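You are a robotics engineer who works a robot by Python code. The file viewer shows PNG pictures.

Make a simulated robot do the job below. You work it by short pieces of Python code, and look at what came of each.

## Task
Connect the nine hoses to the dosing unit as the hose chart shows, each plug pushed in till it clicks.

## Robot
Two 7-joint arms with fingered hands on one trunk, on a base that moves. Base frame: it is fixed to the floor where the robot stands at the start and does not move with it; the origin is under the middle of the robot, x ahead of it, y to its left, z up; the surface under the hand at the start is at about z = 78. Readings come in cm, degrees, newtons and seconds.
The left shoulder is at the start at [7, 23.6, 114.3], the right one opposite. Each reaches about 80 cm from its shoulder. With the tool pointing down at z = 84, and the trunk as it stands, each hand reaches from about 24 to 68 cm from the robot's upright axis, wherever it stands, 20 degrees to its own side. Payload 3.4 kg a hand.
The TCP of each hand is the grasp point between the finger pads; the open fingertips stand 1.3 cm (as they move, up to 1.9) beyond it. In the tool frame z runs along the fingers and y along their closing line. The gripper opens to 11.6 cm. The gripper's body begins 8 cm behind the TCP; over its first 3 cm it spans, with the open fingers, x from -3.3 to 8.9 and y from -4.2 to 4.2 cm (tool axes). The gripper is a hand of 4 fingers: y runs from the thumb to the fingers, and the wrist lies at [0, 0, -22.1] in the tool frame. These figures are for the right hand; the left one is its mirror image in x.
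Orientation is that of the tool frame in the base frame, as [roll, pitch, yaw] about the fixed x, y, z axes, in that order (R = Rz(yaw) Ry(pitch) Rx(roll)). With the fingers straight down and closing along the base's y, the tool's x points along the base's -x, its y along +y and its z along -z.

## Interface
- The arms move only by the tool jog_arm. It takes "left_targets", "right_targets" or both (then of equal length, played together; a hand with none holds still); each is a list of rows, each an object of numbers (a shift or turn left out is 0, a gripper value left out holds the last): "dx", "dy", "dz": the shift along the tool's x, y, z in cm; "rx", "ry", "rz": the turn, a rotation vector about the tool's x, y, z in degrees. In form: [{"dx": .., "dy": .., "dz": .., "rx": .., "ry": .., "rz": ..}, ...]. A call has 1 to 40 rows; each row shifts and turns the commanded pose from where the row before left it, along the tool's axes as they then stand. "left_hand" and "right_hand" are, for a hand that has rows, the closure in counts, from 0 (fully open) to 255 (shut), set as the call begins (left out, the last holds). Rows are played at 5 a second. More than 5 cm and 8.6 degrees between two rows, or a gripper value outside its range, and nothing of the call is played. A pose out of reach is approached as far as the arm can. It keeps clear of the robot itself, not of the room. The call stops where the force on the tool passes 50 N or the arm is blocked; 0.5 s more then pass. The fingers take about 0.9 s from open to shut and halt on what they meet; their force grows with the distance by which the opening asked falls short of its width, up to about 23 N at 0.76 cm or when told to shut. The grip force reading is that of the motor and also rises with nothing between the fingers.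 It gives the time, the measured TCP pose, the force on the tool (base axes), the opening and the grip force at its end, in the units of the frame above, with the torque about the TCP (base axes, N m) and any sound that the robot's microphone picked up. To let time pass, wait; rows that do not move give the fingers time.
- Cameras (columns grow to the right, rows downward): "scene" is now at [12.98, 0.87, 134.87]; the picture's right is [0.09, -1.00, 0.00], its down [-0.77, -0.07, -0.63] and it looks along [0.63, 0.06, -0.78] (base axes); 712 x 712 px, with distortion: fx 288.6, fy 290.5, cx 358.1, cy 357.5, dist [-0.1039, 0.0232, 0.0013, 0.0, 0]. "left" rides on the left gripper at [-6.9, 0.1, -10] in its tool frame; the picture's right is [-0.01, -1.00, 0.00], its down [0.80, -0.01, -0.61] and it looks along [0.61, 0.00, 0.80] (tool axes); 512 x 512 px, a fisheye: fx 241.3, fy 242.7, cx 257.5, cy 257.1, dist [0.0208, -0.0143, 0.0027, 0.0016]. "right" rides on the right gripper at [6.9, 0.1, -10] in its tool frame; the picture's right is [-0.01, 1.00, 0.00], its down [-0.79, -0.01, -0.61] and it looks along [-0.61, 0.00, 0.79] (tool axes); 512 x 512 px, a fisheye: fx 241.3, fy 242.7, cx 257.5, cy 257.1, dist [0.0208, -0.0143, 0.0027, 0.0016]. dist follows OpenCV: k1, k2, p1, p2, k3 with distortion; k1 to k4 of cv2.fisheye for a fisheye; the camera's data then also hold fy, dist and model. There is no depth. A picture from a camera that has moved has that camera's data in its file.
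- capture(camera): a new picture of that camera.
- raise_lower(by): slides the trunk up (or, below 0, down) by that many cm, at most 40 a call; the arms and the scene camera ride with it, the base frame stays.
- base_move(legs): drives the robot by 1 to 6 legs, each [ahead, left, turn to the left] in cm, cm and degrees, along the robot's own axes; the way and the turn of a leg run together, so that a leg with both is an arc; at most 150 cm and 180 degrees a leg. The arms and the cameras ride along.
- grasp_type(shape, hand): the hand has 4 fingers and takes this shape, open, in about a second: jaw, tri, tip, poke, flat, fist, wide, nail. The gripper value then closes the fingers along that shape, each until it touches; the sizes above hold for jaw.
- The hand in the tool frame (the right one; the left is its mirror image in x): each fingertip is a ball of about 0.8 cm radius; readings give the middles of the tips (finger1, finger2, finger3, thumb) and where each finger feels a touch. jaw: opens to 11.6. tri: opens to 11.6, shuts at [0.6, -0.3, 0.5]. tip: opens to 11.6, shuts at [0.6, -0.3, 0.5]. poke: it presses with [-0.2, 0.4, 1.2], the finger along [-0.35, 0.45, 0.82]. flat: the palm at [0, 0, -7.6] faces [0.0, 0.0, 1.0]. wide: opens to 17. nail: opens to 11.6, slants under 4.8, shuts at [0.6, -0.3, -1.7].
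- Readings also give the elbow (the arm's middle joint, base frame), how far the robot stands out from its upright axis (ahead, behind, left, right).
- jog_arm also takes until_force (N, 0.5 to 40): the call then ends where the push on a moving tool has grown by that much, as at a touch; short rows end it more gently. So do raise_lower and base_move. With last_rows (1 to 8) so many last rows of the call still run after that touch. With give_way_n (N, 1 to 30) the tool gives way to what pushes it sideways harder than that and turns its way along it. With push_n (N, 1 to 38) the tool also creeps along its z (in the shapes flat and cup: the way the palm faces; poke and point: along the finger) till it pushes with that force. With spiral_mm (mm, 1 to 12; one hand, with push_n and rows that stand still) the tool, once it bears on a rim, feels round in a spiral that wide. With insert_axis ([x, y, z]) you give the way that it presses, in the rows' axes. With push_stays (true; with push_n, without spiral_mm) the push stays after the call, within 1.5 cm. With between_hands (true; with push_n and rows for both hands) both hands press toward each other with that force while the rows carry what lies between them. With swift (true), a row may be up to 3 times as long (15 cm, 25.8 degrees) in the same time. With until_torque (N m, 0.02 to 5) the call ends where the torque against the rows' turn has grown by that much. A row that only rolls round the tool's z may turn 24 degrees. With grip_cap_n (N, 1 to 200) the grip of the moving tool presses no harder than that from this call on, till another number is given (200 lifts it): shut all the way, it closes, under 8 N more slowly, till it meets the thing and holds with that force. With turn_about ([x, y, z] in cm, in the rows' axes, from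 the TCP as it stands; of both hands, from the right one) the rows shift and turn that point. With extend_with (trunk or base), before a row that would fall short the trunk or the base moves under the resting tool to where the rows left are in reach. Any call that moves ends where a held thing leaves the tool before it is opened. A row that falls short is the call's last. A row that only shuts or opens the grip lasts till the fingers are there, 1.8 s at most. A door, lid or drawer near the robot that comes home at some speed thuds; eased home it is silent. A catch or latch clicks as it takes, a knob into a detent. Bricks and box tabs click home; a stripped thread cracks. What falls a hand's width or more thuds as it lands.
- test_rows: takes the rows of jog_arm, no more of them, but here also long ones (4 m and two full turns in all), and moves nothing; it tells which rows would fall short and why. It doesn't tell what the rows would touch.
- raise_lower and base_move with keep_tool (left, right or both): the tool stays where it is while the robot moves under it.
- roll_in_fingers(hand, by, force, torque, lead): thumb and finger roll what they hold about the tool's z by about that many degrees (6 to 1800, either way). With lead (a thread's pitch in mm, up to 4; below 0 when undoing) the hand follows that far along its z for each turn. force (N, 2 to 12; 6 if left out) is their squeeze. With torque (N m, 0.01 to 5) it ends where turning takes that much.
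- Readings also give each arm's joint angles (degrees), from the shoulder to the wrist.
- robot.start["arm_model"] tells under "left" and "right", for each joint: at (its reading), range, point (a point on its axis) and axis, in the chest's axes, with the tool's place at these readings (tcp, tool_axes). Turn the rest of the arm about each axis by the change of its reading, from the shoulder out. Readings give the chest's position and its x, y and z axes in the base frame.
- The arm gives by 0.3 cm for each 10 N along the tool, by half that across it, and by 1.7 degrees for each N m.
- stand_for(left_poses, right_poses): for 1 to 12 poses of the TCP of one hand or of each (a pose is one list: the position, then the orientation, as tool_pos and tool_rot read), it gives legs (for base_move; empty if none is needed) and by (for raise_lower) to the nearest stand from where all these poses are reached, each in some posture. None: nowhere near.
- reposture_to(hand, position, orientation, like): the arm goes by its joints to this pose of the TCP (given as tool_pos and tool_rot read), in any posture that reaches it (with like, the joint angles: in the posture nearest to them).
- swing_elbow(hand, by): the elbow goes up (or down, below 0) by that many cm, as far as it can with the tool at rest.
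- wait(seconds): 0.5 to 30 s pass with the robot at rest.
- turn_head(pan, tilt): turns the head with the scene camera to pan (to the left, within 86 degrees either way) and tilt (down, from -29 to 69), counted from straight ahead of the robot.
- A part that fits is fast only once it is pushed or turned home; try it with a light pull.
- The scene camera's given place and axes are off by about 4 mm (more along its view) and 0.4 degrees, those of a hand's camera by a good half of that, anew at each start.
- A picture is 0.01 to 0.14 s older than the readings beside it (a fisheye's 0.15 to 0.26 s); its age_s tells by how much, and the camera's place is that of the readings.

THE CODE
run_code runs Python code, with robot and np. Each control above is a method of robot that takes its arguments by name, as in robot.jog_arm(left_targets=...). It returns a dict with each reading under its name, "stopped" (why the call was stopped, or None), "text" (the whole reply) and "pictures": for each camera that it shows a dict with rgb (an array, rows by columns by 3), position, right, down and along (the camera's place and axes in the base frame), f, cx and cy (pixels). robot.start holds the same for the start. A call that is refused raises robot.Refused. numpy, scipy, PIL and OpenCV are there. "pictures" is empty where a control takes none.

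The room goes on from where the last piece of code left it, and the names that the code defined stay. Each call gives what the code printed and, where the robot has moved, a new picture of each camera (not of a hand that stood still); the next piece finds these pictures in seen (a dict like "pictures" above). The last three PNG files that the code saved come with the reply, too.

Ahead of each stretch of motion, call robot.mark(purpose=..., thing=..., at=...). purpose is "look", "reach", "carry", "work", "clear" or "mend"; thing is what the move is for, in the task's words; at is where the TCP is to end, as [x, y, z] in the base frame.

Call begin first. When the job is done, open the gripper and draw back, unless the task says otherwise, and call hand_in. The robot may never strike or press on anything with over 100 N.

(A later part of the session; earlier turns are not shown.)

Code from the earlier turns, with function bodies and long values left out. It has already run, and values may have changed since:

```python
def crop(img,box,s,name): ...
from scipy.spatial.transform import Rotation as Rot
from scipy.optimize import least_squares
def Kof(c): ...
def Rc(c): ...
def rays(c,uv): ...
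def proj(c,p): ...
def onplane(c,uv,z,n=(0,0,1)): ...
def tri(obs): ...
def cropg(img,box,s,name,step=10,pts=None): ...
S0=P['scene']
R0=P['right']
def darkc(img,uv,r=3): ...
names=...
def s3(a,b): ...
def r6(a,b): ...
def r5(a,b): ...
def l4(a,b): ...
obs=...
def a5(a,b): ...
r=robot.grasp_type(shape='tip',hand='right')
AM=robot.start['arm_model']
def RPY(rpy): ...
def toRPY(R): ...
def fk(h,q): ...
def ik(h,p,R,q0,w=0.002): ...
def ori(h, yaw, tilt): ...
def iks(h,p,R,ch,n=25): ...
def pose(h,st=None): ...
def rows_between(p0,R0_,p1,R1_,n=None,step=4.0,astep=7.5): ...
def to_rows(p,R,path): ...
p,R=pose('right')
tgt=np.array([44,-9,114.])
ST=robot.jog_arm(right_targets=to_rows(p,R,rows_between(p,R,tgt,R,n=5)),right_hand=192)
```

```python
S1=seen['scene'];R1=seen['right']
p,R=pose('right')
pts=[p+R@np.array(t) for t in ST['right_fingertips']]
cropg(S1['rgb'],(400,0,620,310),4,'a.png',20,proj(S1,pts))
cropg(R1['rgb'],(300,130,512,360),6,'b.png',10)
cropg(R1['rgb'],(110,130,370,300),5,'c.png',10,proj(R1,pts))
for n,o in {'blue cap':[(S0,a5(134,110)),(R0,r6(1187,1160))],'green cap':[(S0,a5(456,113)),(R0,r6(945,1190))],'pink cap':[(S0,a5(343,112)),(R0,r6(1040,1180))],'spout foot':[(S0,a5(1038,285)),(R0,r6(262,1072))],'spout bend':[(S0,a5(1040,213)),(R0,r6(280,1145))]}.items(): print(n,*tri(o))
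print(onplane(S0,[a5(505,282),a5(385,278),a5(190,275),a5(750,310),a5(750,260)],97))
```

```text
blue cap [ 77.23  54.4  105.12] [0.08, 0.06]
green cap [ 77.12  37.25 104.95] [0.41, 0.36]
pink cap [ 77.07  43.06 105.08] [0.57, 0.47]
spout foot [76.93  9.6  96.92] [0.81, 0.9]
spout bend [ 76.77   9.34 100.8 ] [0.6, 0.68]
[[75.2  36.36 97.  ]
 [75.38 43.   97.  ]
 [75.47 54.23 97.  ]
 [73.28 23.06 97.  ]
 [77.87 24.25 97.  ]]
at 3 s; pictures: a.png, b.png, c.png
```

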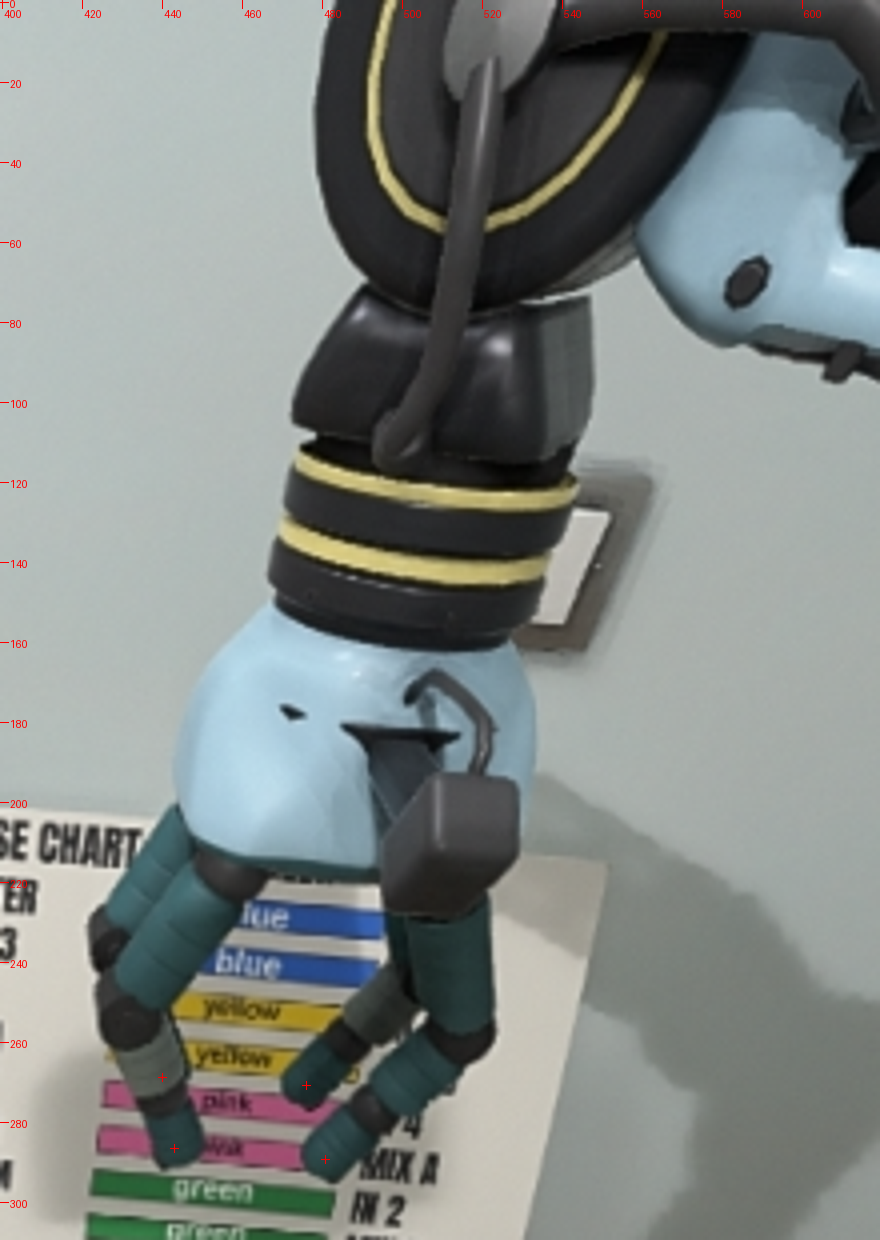

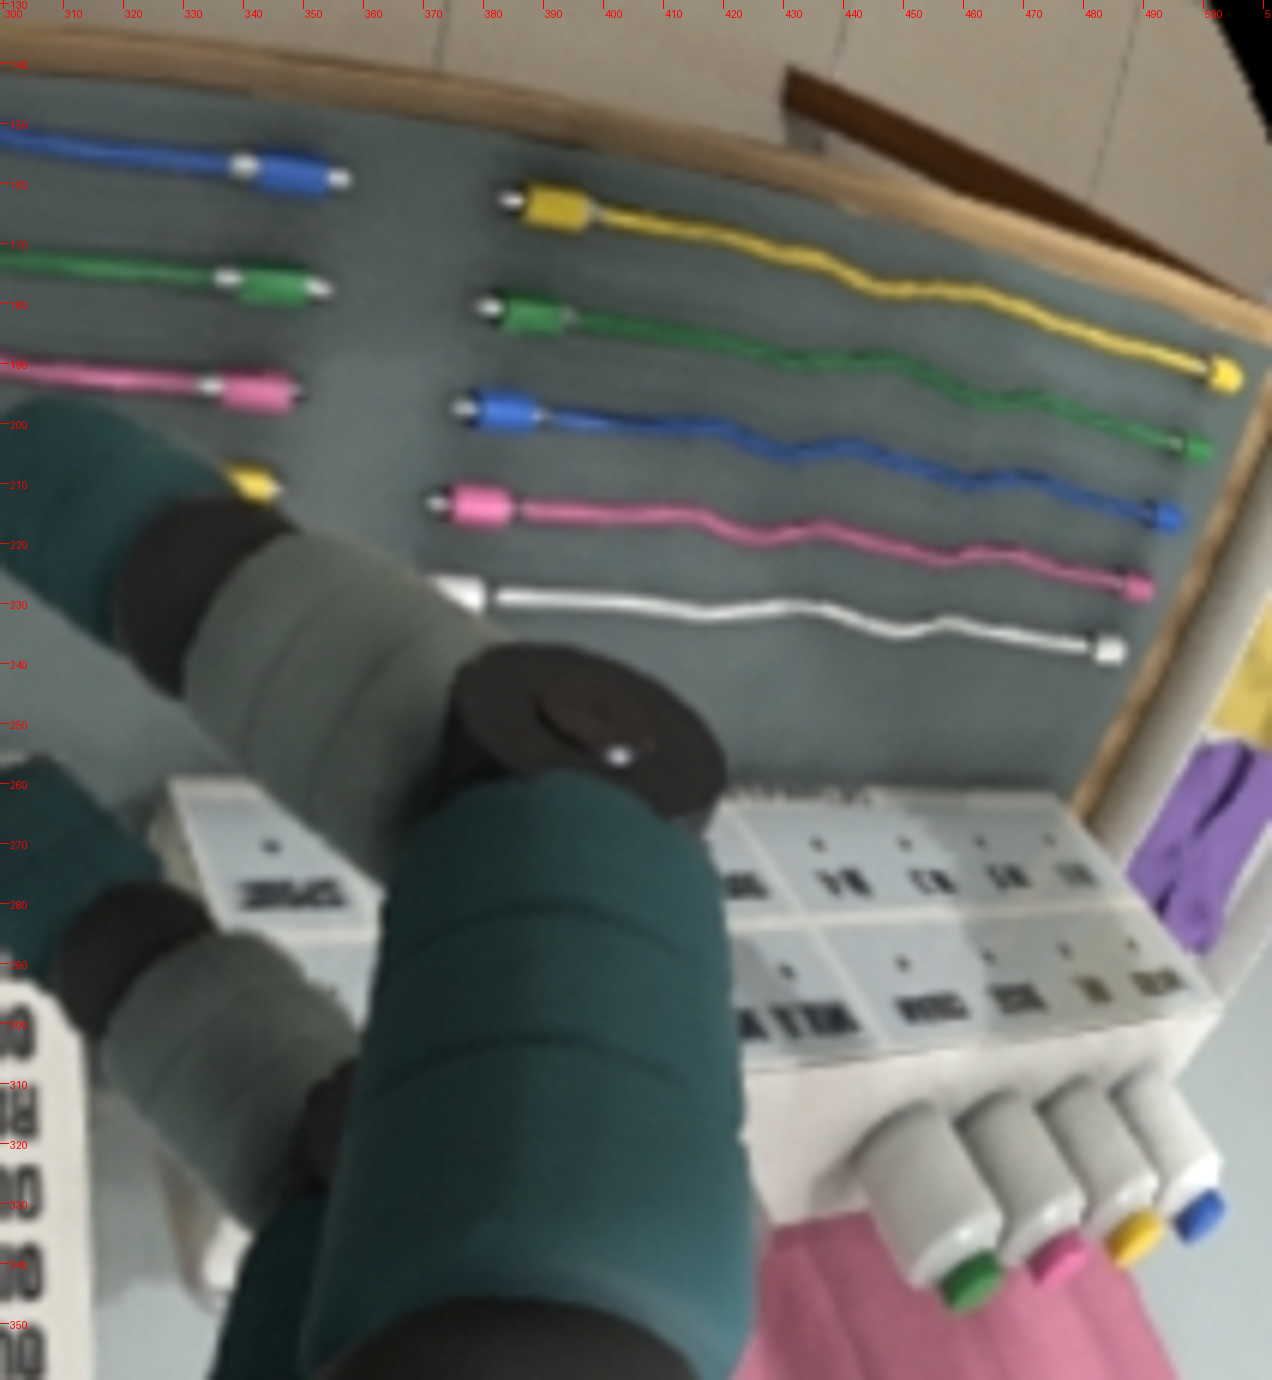

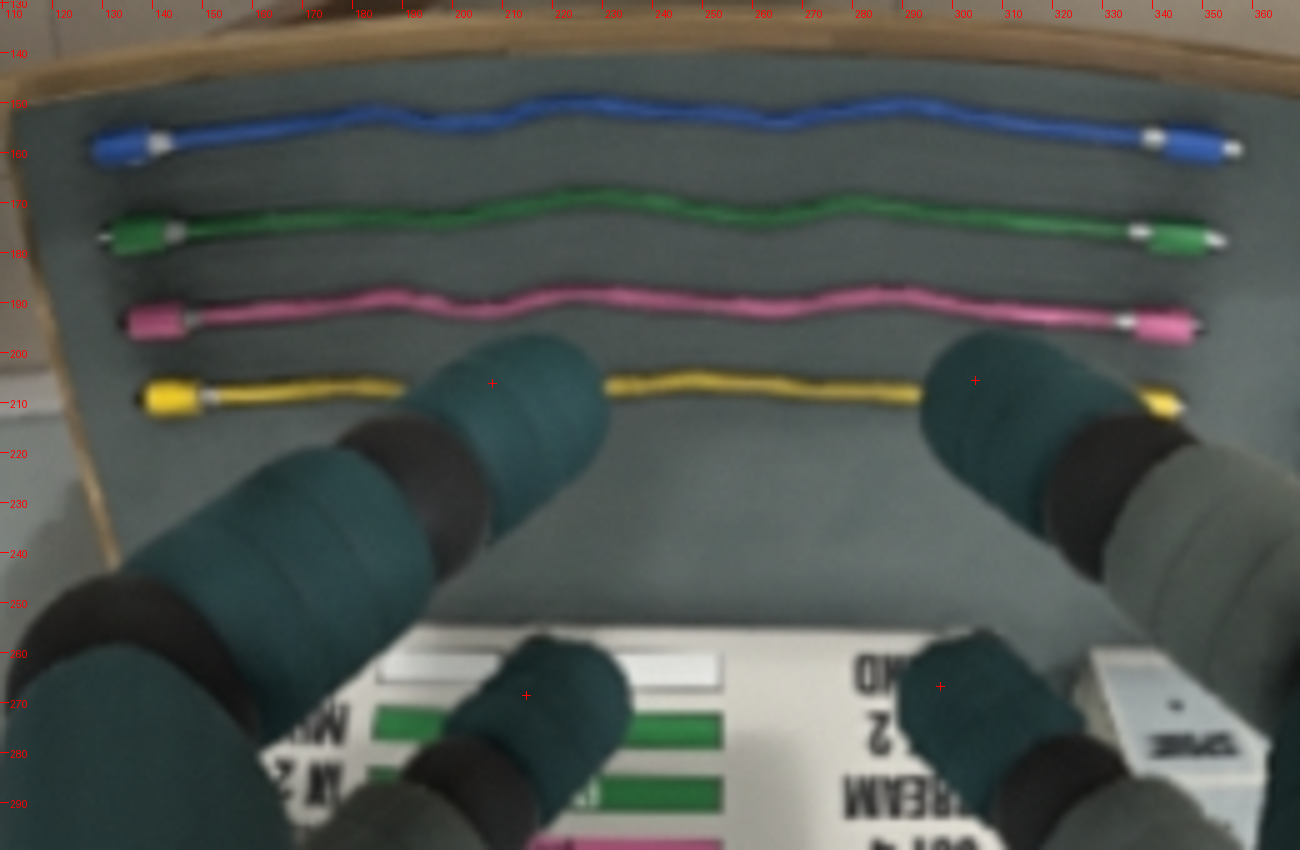

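```python
def elbow_scan(h,p,R,ch,typ=-1):
    # family of solutions over the elbow's swivel
    out=[]
    for q0 in ([40,20,-40,90,30,-100,0],[70,30,-80,90,70,-100,0],[100,30,-100,90,100,-90,0]):
        q0=np.array(q0,float)
        q,e=ik(h,np.array(p)-ch,R,q0,0.002)
        out.append((q.round(0).astype(int).tolist(),round(e,1)))
    return out
for bx,by,bz in [(14,27,114.4),(14,27,124.4)]:
    ch=np.array([bx,by,bz]); print('chest',ch)
    for h,p,yaw in [('right',[62.7,19.1,80.8],-90),('left',[63.4,56,80.8],90),('left',[67.6,10.3,85.1],0),('right',[63,-20,80.8],-90),('right',[67.6,10.3,92.7],0),('left',[47.8,56,80.8],90),('left',[68.4,55.3,85.1],0),('left',[68.2,37.6,85.1],0),('left',[55,20,80.8],-90),('left',[68.4,55.3,92.7],0)]:
        print(h,p,yaw,*elbow_scan(h,p,ori(h,yaw,0),ch))
```

```text
chest [ 14.   27.  114.4]
right [62.7, 19.1, 80.8] -90 ([36, 5, -34, 86, 25, -113, 37], np.float64(0.0)) ([61, 23, -72, 86, 64, -93, 57], np.float64(0.0)) ([86, 24, -106, 86, 88, -73, 62], np.float64(0.0))
left [63.4, 56, 80.8] 90 ([29, 30, -19, 91, 37, -110, 18], np.float64(0.0)) ([61, 54, -72, 91, 73, -85, 35], np.float64(0.0)) ([89, 54, -108, 91, 89, -70, 37], np.float64(0.0))
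left [67.6, 10.3, 85.1] 0 ([81, -22, -90, 33, 82, -80, -35], np.float64(4.2)) ([81, -22, -90, 33, 82, -80, -35], np.float64(4.2)) ([81, -22, -90, 33, 82, -80, -35], np.float64(4.2))
right [63, -20, 80.8] -90 ([30, 46, -11, 74, 46, -101, -4], np.float64(0.0)) ([62, 66, -72, 74, 82, -80, 7], np.float64(0.0)) ([88, 66, -109, 74, 95, -70, 7], np.float64(0.0))
right [67.6, 10.3, 92.7] 0 ([62, 24, -46, 82, 57, -114, -50], np.float64(0.0)) ([78, 33, -72, 82, 79, -100, -44], np.float64(0.0)) ([97, 34, -100, 82, 97, -85, -43], np.float64(0.0))
left [47.8, 56, 80.8] 90 ([-6, 38, -2, 130, 41, -114, 27], np.float64(0.0)) ([60, 81, -83, 130, 72, -76, 51], np.float64(0.0)) ([88, 80, -112, 130, 74, -72, 52], np.float64(0.0))
left [68.4, 55.3, 85.1] 0 ([49, 35, -37, 78, 51, -105, -67], np.float64(0.0)) ([71, 46, -74, 78, 77, -89, -60], np.float64(0.0)) ([91, 46, -104, 78, 94, -77, -59], np.float64(0.0))
left [68.2, 37.6, 85.1] 0 ([54, 13, -46, 74, 45, -107, -51], np.float64(0.0)) ([73, 23, -78, 74, 74, -91, -41], np.float64(0.0)) ([89, 23, -103, 74, 93, -77, -40], np.float64(0.0))
left [55, 20, 80.8] -90 ([54, 0, -70, 82, 51, -101, -108], np.float64(0.0)) ([72, 3, -90, 82, 72, -86, -100], np.float64(0.0)) ([86, 1, -106, 82, 88, -73, -98], np.float64(0.0))
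left [68.4, 55.3, 92.7] 0 ([57, 36, -37, 80, 56, -114, -65], np.float64(0.0)) ([77, 47, -71, 80, 80, -98, -59], np.float64(0.0)) ([98, 48, -101, 80, 96, -86, -58], np.float64(0.0))
chest [ 14.   27.  124.4]
right [62.7, 19.1, 80.8] -90 ([31, 5, -38, 73, 22, -96, 35], np.float64(0.0)) ([54, 19, -76, 73, 57, -81, 53], np.float64(0.0)) ([75, 18, -108, 73, 82, -64, 59], np.float64(0.0))
left [63.4, 56, 80.8] 90 ([25, 28, -24, 79, 35, -94, 15], np.float64(0.0)) ([53, 48, -75, 79, 68, -73, 32], np.float64(0.0)) ([77, 47, -111, 79, 86, -59, 35], np.float64(0.0))
left [67.6, 10.3, 85.1] 0 ([69, -22, -90, 30, 73, -71, -36], np.float64(5.7)) ([69, -22, -90, 30, 73, -71, -36], np.float64(5.7)) ([69, -22, -90, 30, 73, -71, -36], np.float64(5.7))
right [63, -20, 80.8] -90 ([29, 41, -17, 60, 44, -86, -8], np.float64(0.0)) ([53, 57, -73, 60, 80, -68, 2], np.float64(0.0)) ([74, 57, -109, 60, 99, -58, 2], np.float64(0.0))
right [67.6, 10.3, 92.7] 0 ([50, 22, -44, 79, 47, -105, -55], np.float64(0.0)) ([70, 32, -78, 79, 74, -88, -45], np.float64(0.0)) ([88, 32, -105, 79, 92, -74, -44], np.float64(0.0))
left [47.8, 56, 80.8] 90 ([-12, 31, -6, 117, 29, -99, 19], np.float64(0.0)) ([47, 72, -86, 117, 60, -65, 52], np.float64(0.0)) ([74, 70, -116, 117, 64, -58, 56], np.float64(0.0))
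left [68.4, 55.3, 85.1] 0 ([43, 32, -41, 69, 48, -92, -71], np.float64(0.0)) ([63, 41, -79, 69, 74, -77, -63], np.float64(0.0)) ([80, 41, -107, 69, 92, -65, -61], np.float64(0.0))
left [68.2, 37.6, 85.1] 0 ([48, 11, -49, 64, 41, -93, -55], np.float64(0.0)) ([65, 19, -82, 64, 69, -79, -45], np.float64(0.0)) ([79, 18, -107, 64, 90, -68, -43], np.float64(0.0))
left [55, 20, 80.8] -90 ([47, -2, -75, 70, 44, -88, -114], np.float64(0.0)) ([64, -1, -98, 70, 67, -75, -105], np.float64(0.0)) ([76, -4, -114, 70, 84, -64, -102], np.float64(0.0))
left [68.4, 55.3, 92.7] 0 ([47, 34, -38, 77, 51, -102, -68], np.float64(0.0)) ([69, 45, -76, 77, 76, -86, -60], np.float64(0.0)) ([88, 45, -105, 77, 93, -74, -59], np.float64(0.0))
at 3 s; pictures: none, as the robot has not moved
```

```python
ch=np.array(ST['chest position'])
T0={'right':(np.array([40,3,100.]),ori('right',-90,0)),'left':(np.array([40,40,100.]),ori('left',90,0))}
QL={}
for h in T0:
    q,e=ik(h,T0[h][0]-ch,T0[h][1],np.array([75,35,-80,95,75,-95,50.]))
    QL[h]=q; q0=np.array(ST[h+'_joint angles']); print(h,q.round(0),e,toRPY(T0[h][1]))
    for s in np.linspace(0,1,9):
        pp,RR,pts=fk(h,q0+(q-q0)*s); print('   ',(pp+ch).round(0),(pts[5]+ch).round(0),(pts[3]+ch).round(0))
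# wall distance from towel rail / switch
print(onplane(S0,[[560,420],[620,425]],0))
```

```text
right [  86.   10.  -73.   96.   88. -106.   85.] 0.0005123853709071049 [180.0, 0.0, 90.0]
    [ 44.  -9. 114.] [ 44.  -9. 137.] [ 26. -34. 131.]
    [ 41.   5. 115.] [ 44.  -7. 134.] [ 28. -33. 130.]
    [ 40.  14. 122.] [ 44.  -5. 132.] [ 30. -32. 128.]
    [ 43.  19. 129.] [ 43.  -3. 130.] [ 31. -31. 126.]
    [ 50.  19. 130.] [ 43.  -1. 128.] [ 32. -30. 123.]
    [ 56.  17. 125.] [ 42.   0. 126.] [ 33. -29. 121.]
    [ 57.  14. 114.] [ 41.   1. 125.] [ 34. -28. 119.]
    [ 50.   9. 104.] [ 41.   2. 123.] [ 34. -27. 116.]
    [ 40.   3. 100.] [ 40.   3. 122.] [ 34. -26. 114.]
left [  83.   85.  -70.  111.   95. -103.   27.] 0.0007563640059223004 [180.0, 0.0, 90.0]
    [ 35.  36. 118.] [ 35.  36. 141.] [  8.  47. 130.]
    [ 40.  29. 121.] [ 34.  40. 139.] [  6.  48. 127.]
    [ 45.  26. 129.] [ 33.  44. 136.] [  5.  49. 125.]
    [ 50.  32. 136.] [ 33.  46. 133.] [  5.  50. 122.]
    [ 54.  41. 137.] [ 34.  47. 130.] [  5.  51. 120.]
    [ 57.  49. 129.] [ 35.  47. 127.] [  7.  51. 118.]
    [ 56.  50. 116.] [ 37.  45. 125.] [  8.  51. 116.]
    [ 50.  46. 105.] [ 38.  43. 123.] [ 10.  51. 115.]
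    [ 40.  40. 100.] [ 40.  40. 122.] [ 12.  51. 115.]
[[  89.48 -101.22    0.  ]
 [  88.68 -135.73    0.  ]]
at 3 s; pictures: none, as the robot has not moved
```

```python
robot.mark(purpose="reach",thing="white hose, left plug",at=[40,40,100])
ST=robot.reposture_to(hand='left',position=[40,40,100],orientation=toRPY(T0['left'][1]),like=[65,75,-58,111,82,-108,20])
print(ST['text'])
robot.mark(purpose="reach",thing="white hose, right plug",at=[40,2,100])
ST=robot.reposture_to(hand='right',position=[40,2,100],orientation=toRPY(T0['right'][1]),like=[86,10,-73,96,88,-106,85])
print(ST['text'])
```

```text
time_s: 9.3
left_tool_pos: [39.94, 40.09, 99.98]
left_tool_rot: [-180.0, -0.1, 90.0]
left_wrist_force: [-0.1, 0.2, 0.0]
left_moment: [-0.02, 0.05, 0.04]
left_width: 11.61
left_finger_force: 0.1
left_shape: jaw
left_fingertips: [[-1.85, 6.56, 0.61], [1.92, 6.63, 0.48], [1.84, -6.54, 0.54], [-1.96, -6.7, 0.48]]
left_joint angles: [61.6, 83.7, -45.9, 111.5, 92.8, -105.7, 27.1]
left_elbow: [12.82, 50.82, 114.21]
right_tool_pos: [43.94, -9.16, 114.2]
right_tool_rot: [-179.9, -0.2, 179.9]
right_wrist_force: [0.1, 0.5, 0.3]
right_moment: [0.03, -0.04, 0.03]
right_width: 2.79
right_finger_force: 0.1
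right_shape: tip
right_fingertips: [[1.91, 2.32, 0.53], [-1.86, 2.32, 0.54], [-1.91, -2.37, 0.47], [1.92, -2.29, 0.52]]
right_joint angles: [132.2, 27.5, -104.8, 89.3, -53.2, 96.8, 149.1]
right_elbow: [26.56, -33.52, 131.12]
trunk travel left (down, up): [-65.0, 29.0]
robot x, y, heading: [-0.14, -0.12, -0.0]
stands out: [48.9, 26.3, 57.1, 40.7]
chest position: [0.17, 0.15, 114.65]
chest axes: [[1.0, 0.0, -0.0023], [0.0, 1.0, -0.001], [0.0023, 0.001, 1.0]]
head pan, tilt: [5.3, 50.8]
time_s: 13.1
left_tool_pos: [39.97, 40.09, 99.97]
left_tool_rot: [-180.0, -0.1, 90.0]
left_wrist_force: [0.7, 0.7, 0.2]
left_moment: [0.0, -0.02, 0.01]
left_width: 11.61
left_finger_force: 0.0
left_shape: jaw
left_fingertips: [[-1.85, 6.56, 0.61], [1.92, 6.63, 0.48], [1.84, -6.54, 0.54], [-1.96, -6.7, 0.48]]
left_joint angles: [62.2, 83.3, -45.8, 111.3, 92.9, -106.5, 27.2]
left_elbow: [12.67, 50.36, 113.61]
right_tool_pos: [39.91, 1.97, 100.0]
right_tool_rot: [-180.0, -0.2, 89.8]
right_wrist_force: [0.2, -0.7, -0.4]
right_moment: [0.02, 0.0, 0.02]
right_width: 2.78
right_finger_force: 0.0
right_shape: tip
right_fingertips: [[1.91, 2.32, 0.53], [-1.86, 2.32, 0.54], [-1.91, -2.37, 0.47], [1.92, -2.29, 0.52]]
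right_joint angles: [94.4, 14.5, -80.4, 98.3, 95.8, -99.6, 84.6]
right_elbow: [34.31, -27.85, 116.9]
trunk travel left (down, up): [-65.0, 29.0]
robot x, y, heading: [-0.14, -0.12, -0.0]
stands out: [47.6, 26.3, 57.2, 33.3]
chest position: [0.18, 0.13, 114.12]
chest axes: [[1.0, 0.0, -0.0024], [0.0, 1.0, -0.0014], [0.0024, 0.0014, 1.0]]
head pan, tilt: [5.3, 50.8]
at 13 s; pictures: scene, right, left
```

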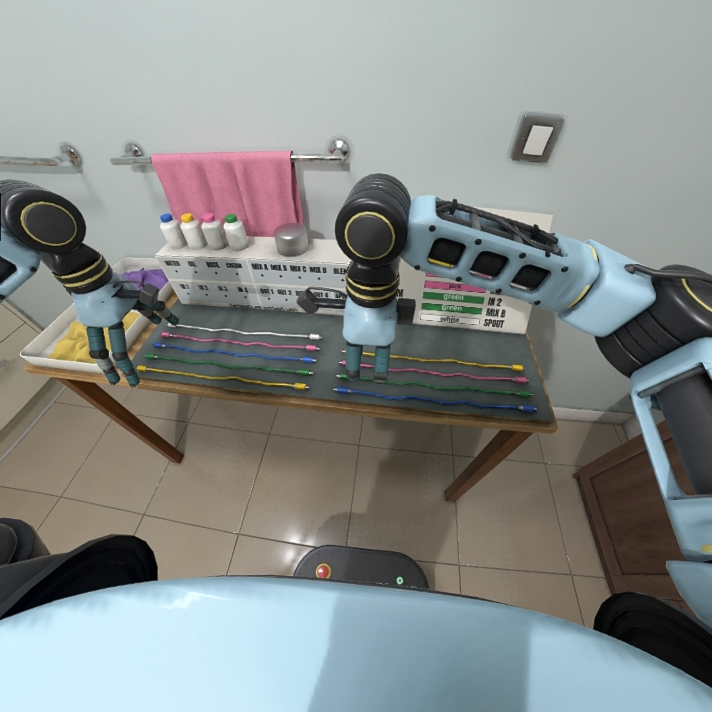

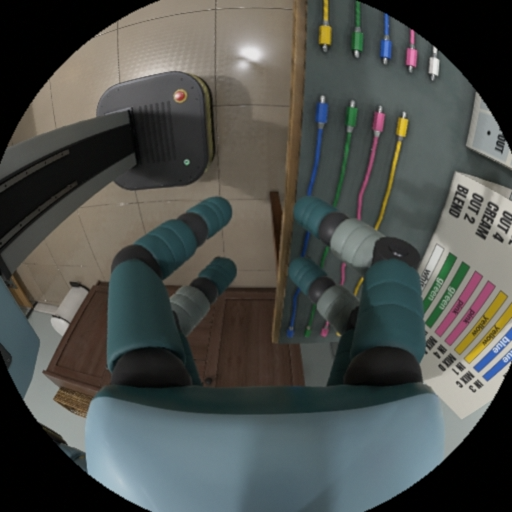

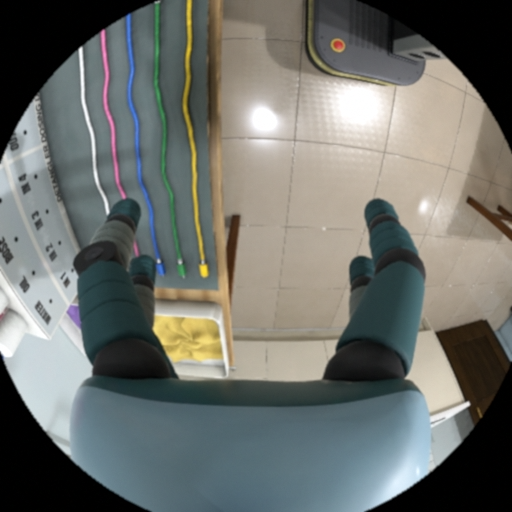

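```python
S2=seen['scene'];R2=seen['right'];L2=seen['left']
p,R=pose('right')
pts=[p+R@np.array(t) for t in [[-3.3,y,z] for y in (-4.2,0,4.2) for z in (-8,-11)]+[[0,0,-22.1],[6.9,0,-10]]]
cropg(S2['rgb'],(280,160,450,400),5,'a.png',20,proj(S2,pts))
cropg(R2['rgb'],(300,0,460,160),8,'b.png',10)
cropg(S2['rgb'],(0,170,200,400),5,'c.png',20)
```

```text
at 13 s; pictures: a.png, b.png, c.png
```

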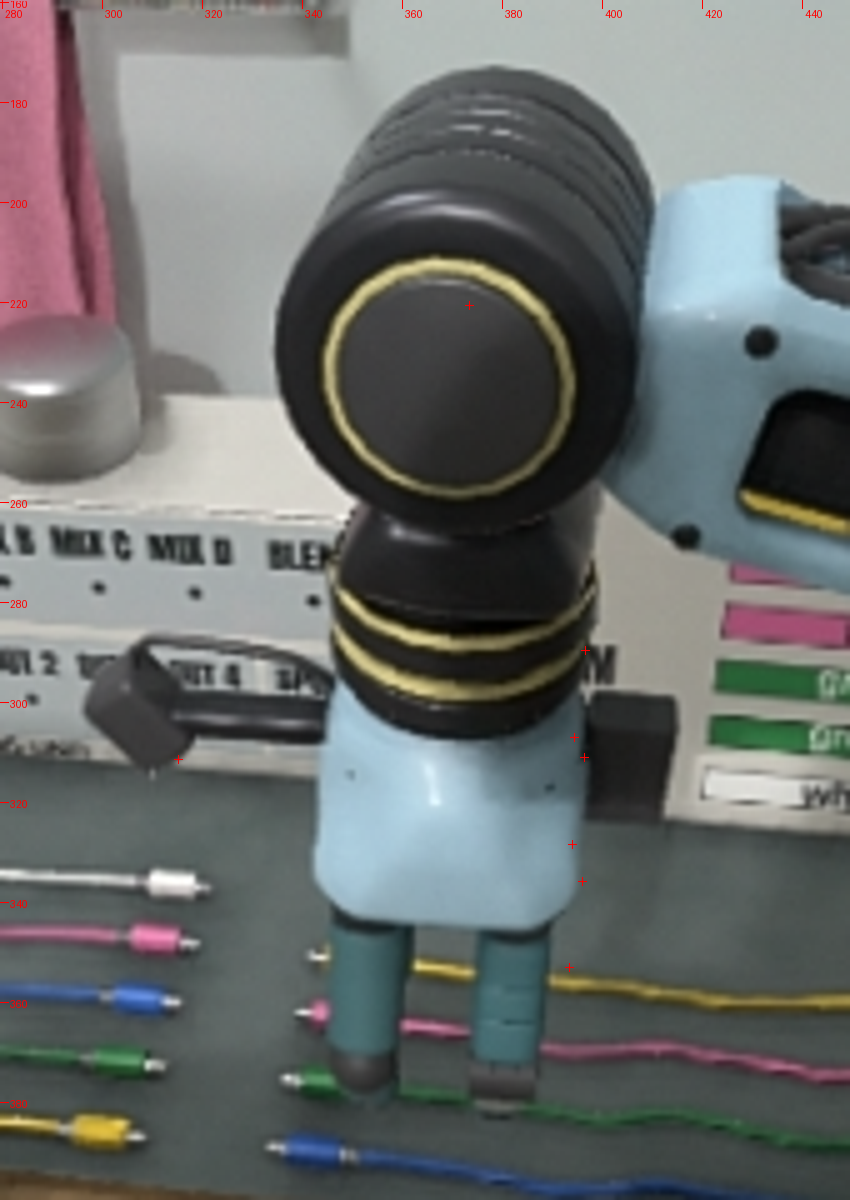

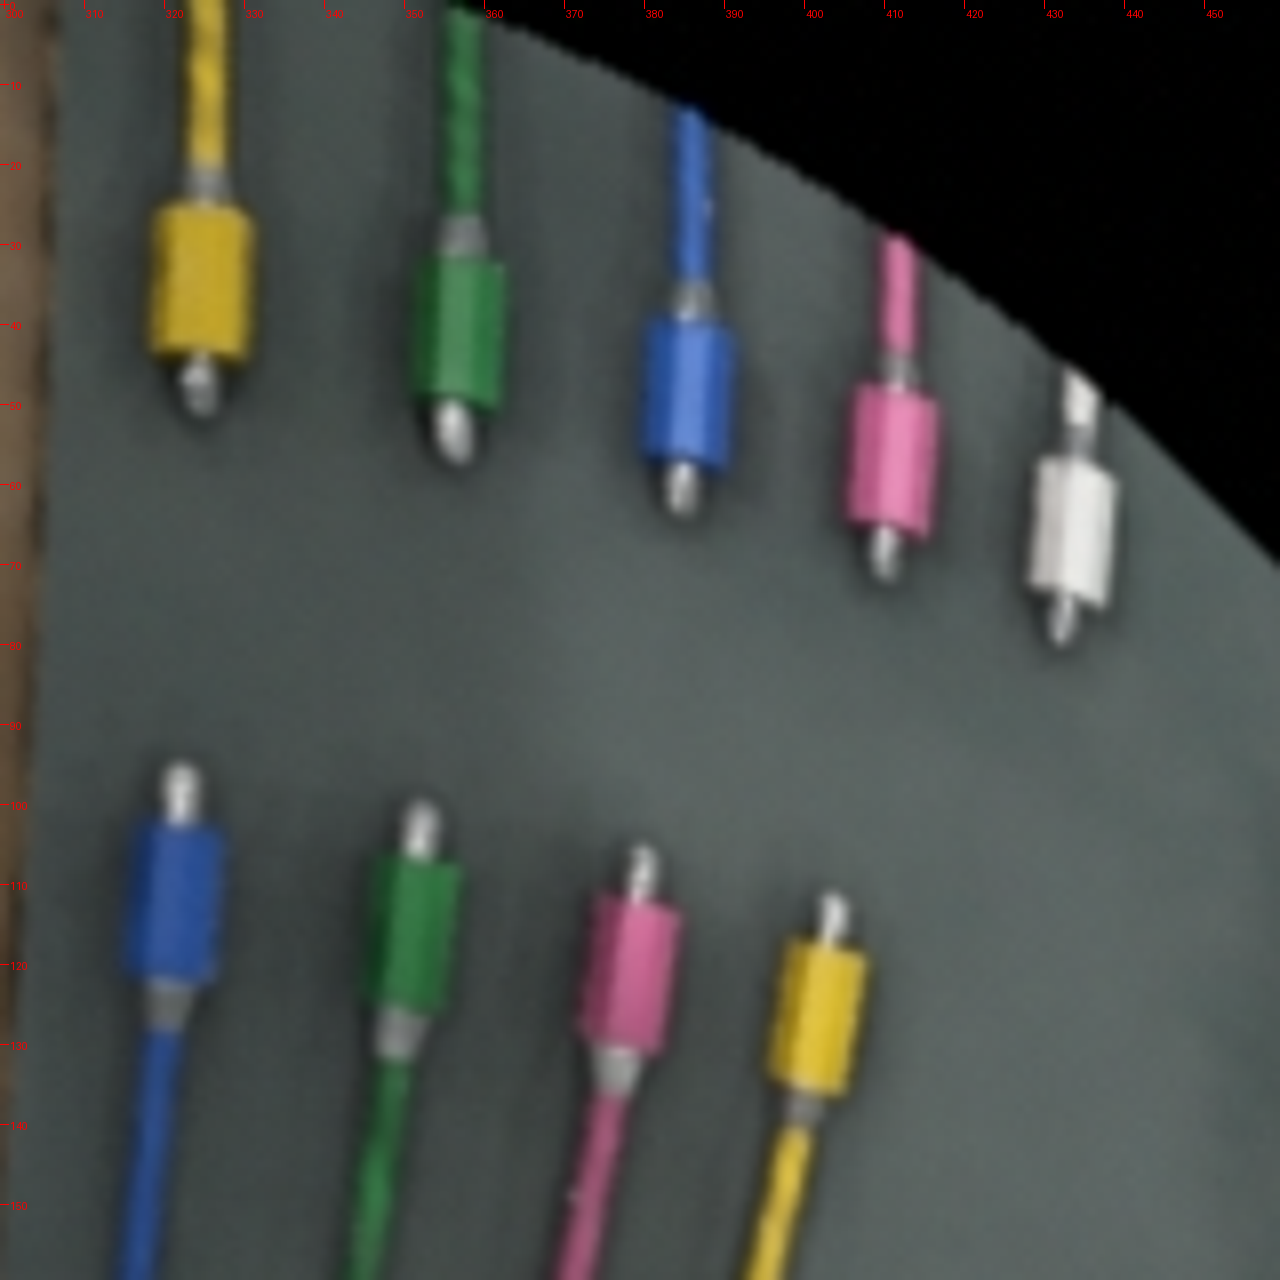

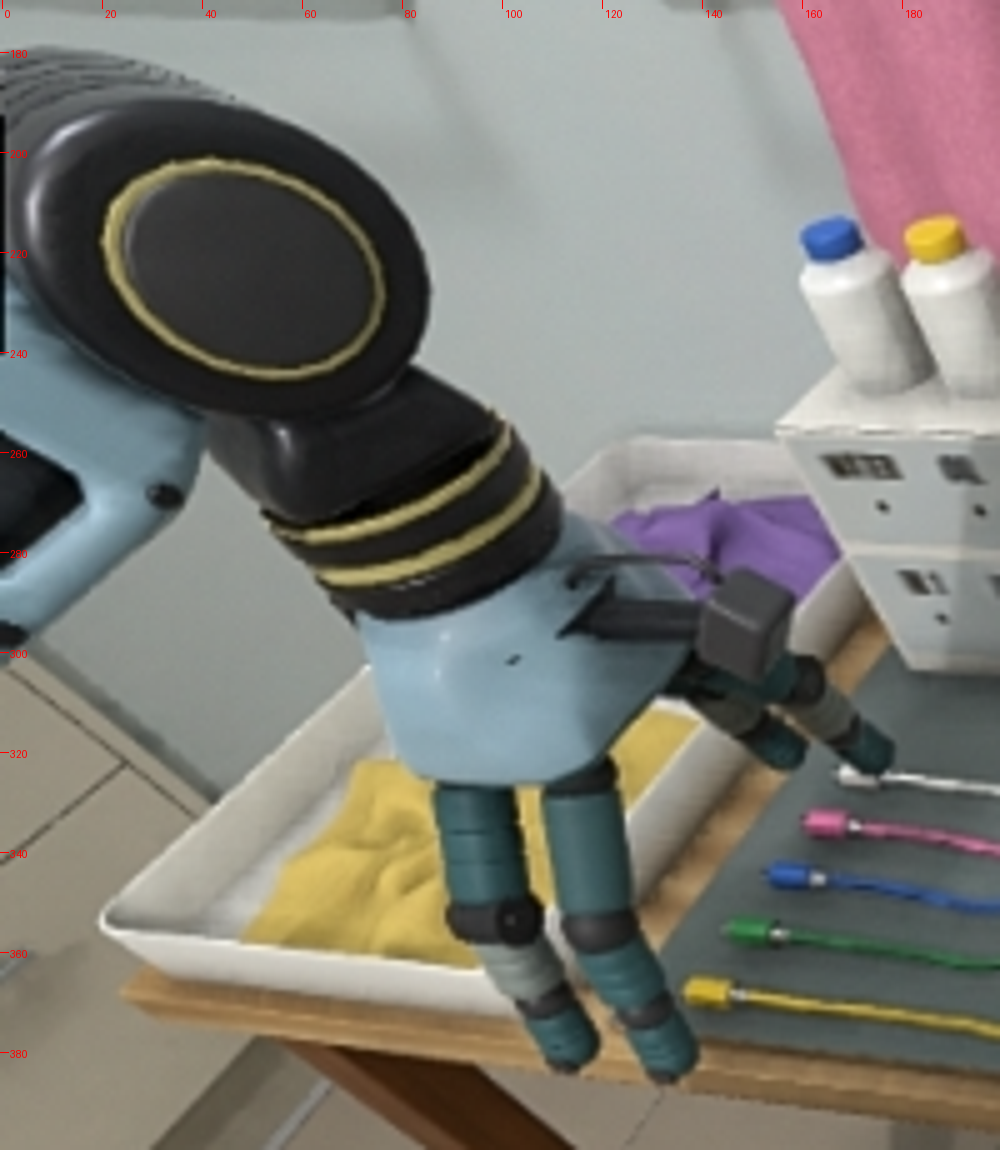

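```python
robot.mark(purpose="reach",thing="white hose, both plugs",at=[59,18.5,100])
ST=robot.base_move(legs=[[19,16.5,0]])
print(ST['text'])
```

```text
time_s: 15.6
left_tool_pos: [58.82, 55.9, 100.03]
left_tool_rot: [179.9, -0.1, 90.0]
left_wrist_force: [0.3, -0.5, -0.5]
left_moment: [-0.01, 0.01, -0.02]
left_width: 11.61
left_finger_force: 0.0
left_shape: jaw
left_fingertips: [[-1.85, 6.56, 0.61], [1.92, 6.63, 0.48], [1.84, -6.54, 0.54], [-1.96, -6.7, 0.48]]
left_joint angles: [62.2, 83.3, -45.8, 111.3, 93.0, -106.5, 27.2]
left_elbow: [31.18, 66.71, 113.36]
right_tool_pos: [58.68, 17.78, 100.1]
right_tool_rot: [179.9, -0.2, 89.8]
right_wrist_force: [0.5, -0.4, -0.5]
right_moment: [0.0, -0.01, -0.03]
right_width: 2.78
right_finger_force: 0.2
right_shape: tip
right_fingertips: [[1.91, 2.32, 0.53], [-1.86, 2.32, 0.54], [-1.91, -2.37, 0.47], [1.92, -2.29, 0.52]]
right_joint angles: [94.4, 14.5, -80.4, 98.2, 95.8, -99.7, 84.6]
right_elbow: [52.62, -11.53, 116.73]
trunk travel left (down, up): [-64.8, 29.2]
robot x, y, heading: [18.77, 16.0, 0.1]
stands out: [47.5, 26.3, 57.1, 33.3]
chest position: [19.15, 16.13, 114.2]
chest axes: [[1.0, 0.0001, -0.002], [-0.0001, 1.0, -0.0011], [0.002, 0.0011, 1.0]]
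head pan, tilt: [5.3, 50.8]
at 16 s; pictures: scene, right, left
```

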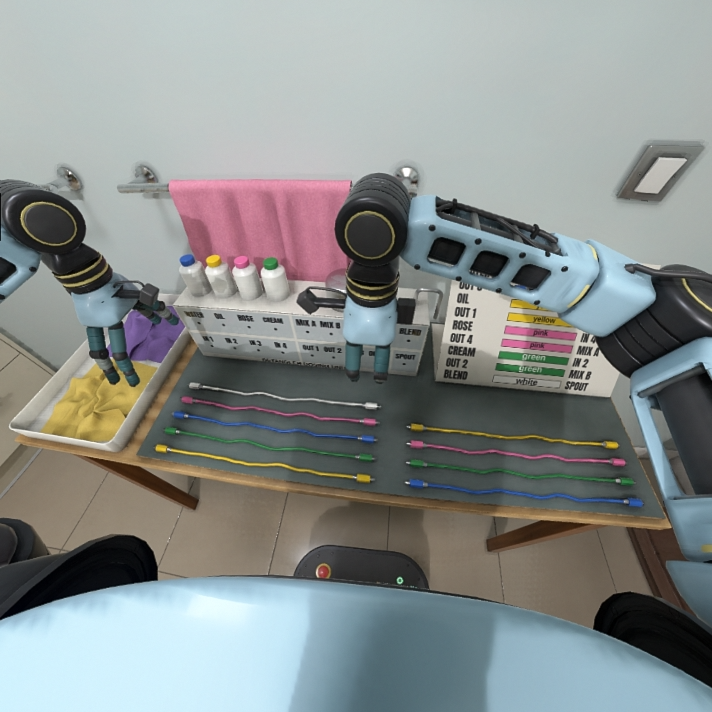

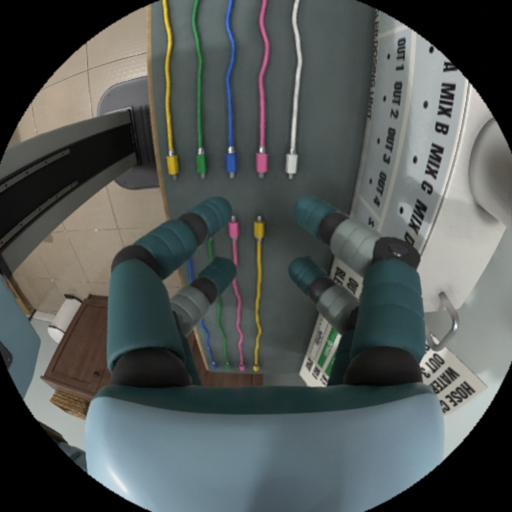

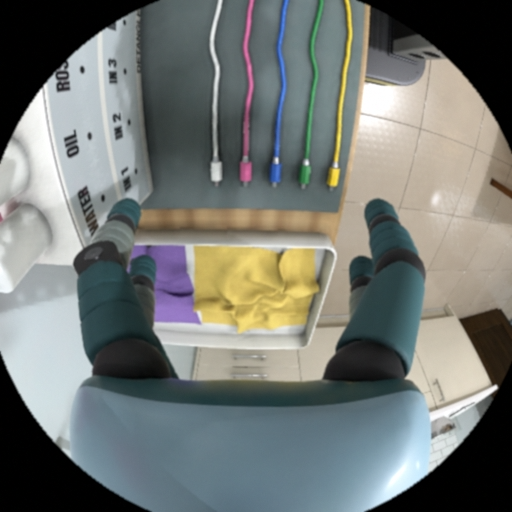

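```python
S3=seen['scene'];R3=seen['right'];L3=seen['left']; ST3=ST
PL={n:tri(o)[0] for n,o in obs.items()}
for n in PL: PL[n][2]=80.3
ys=dict(zip(names,[55.3,49.4,43.5,37.7,30.8,25.9,21.03,16.16,10.3,55.3,49.4,43.5,37.7,30.8,25.9,21.03,16.16,10.3]))
PO={n:np.array([71.45+(ys[n]-10.3)*0.017,ys[n],92.25 if i<9 else 84.75]) for i,n in enumerate(names)}
def show(c,name,box=(0,0,512,512),s=2,pts=None):
    if pts is None: pts=list(PL.values())+list(PO.values())
    cropg(c['rgb'],box,s,name,20,proj(c,pts))
show(R3,'a.png',(150,0,470,280),4); show(L3,'b.png',(40,0,360,230),4); show(S3,'c.png',(140,290,460,500),4)
```

```text
at 16 s; pictures: a.png, b.png, c.png
```

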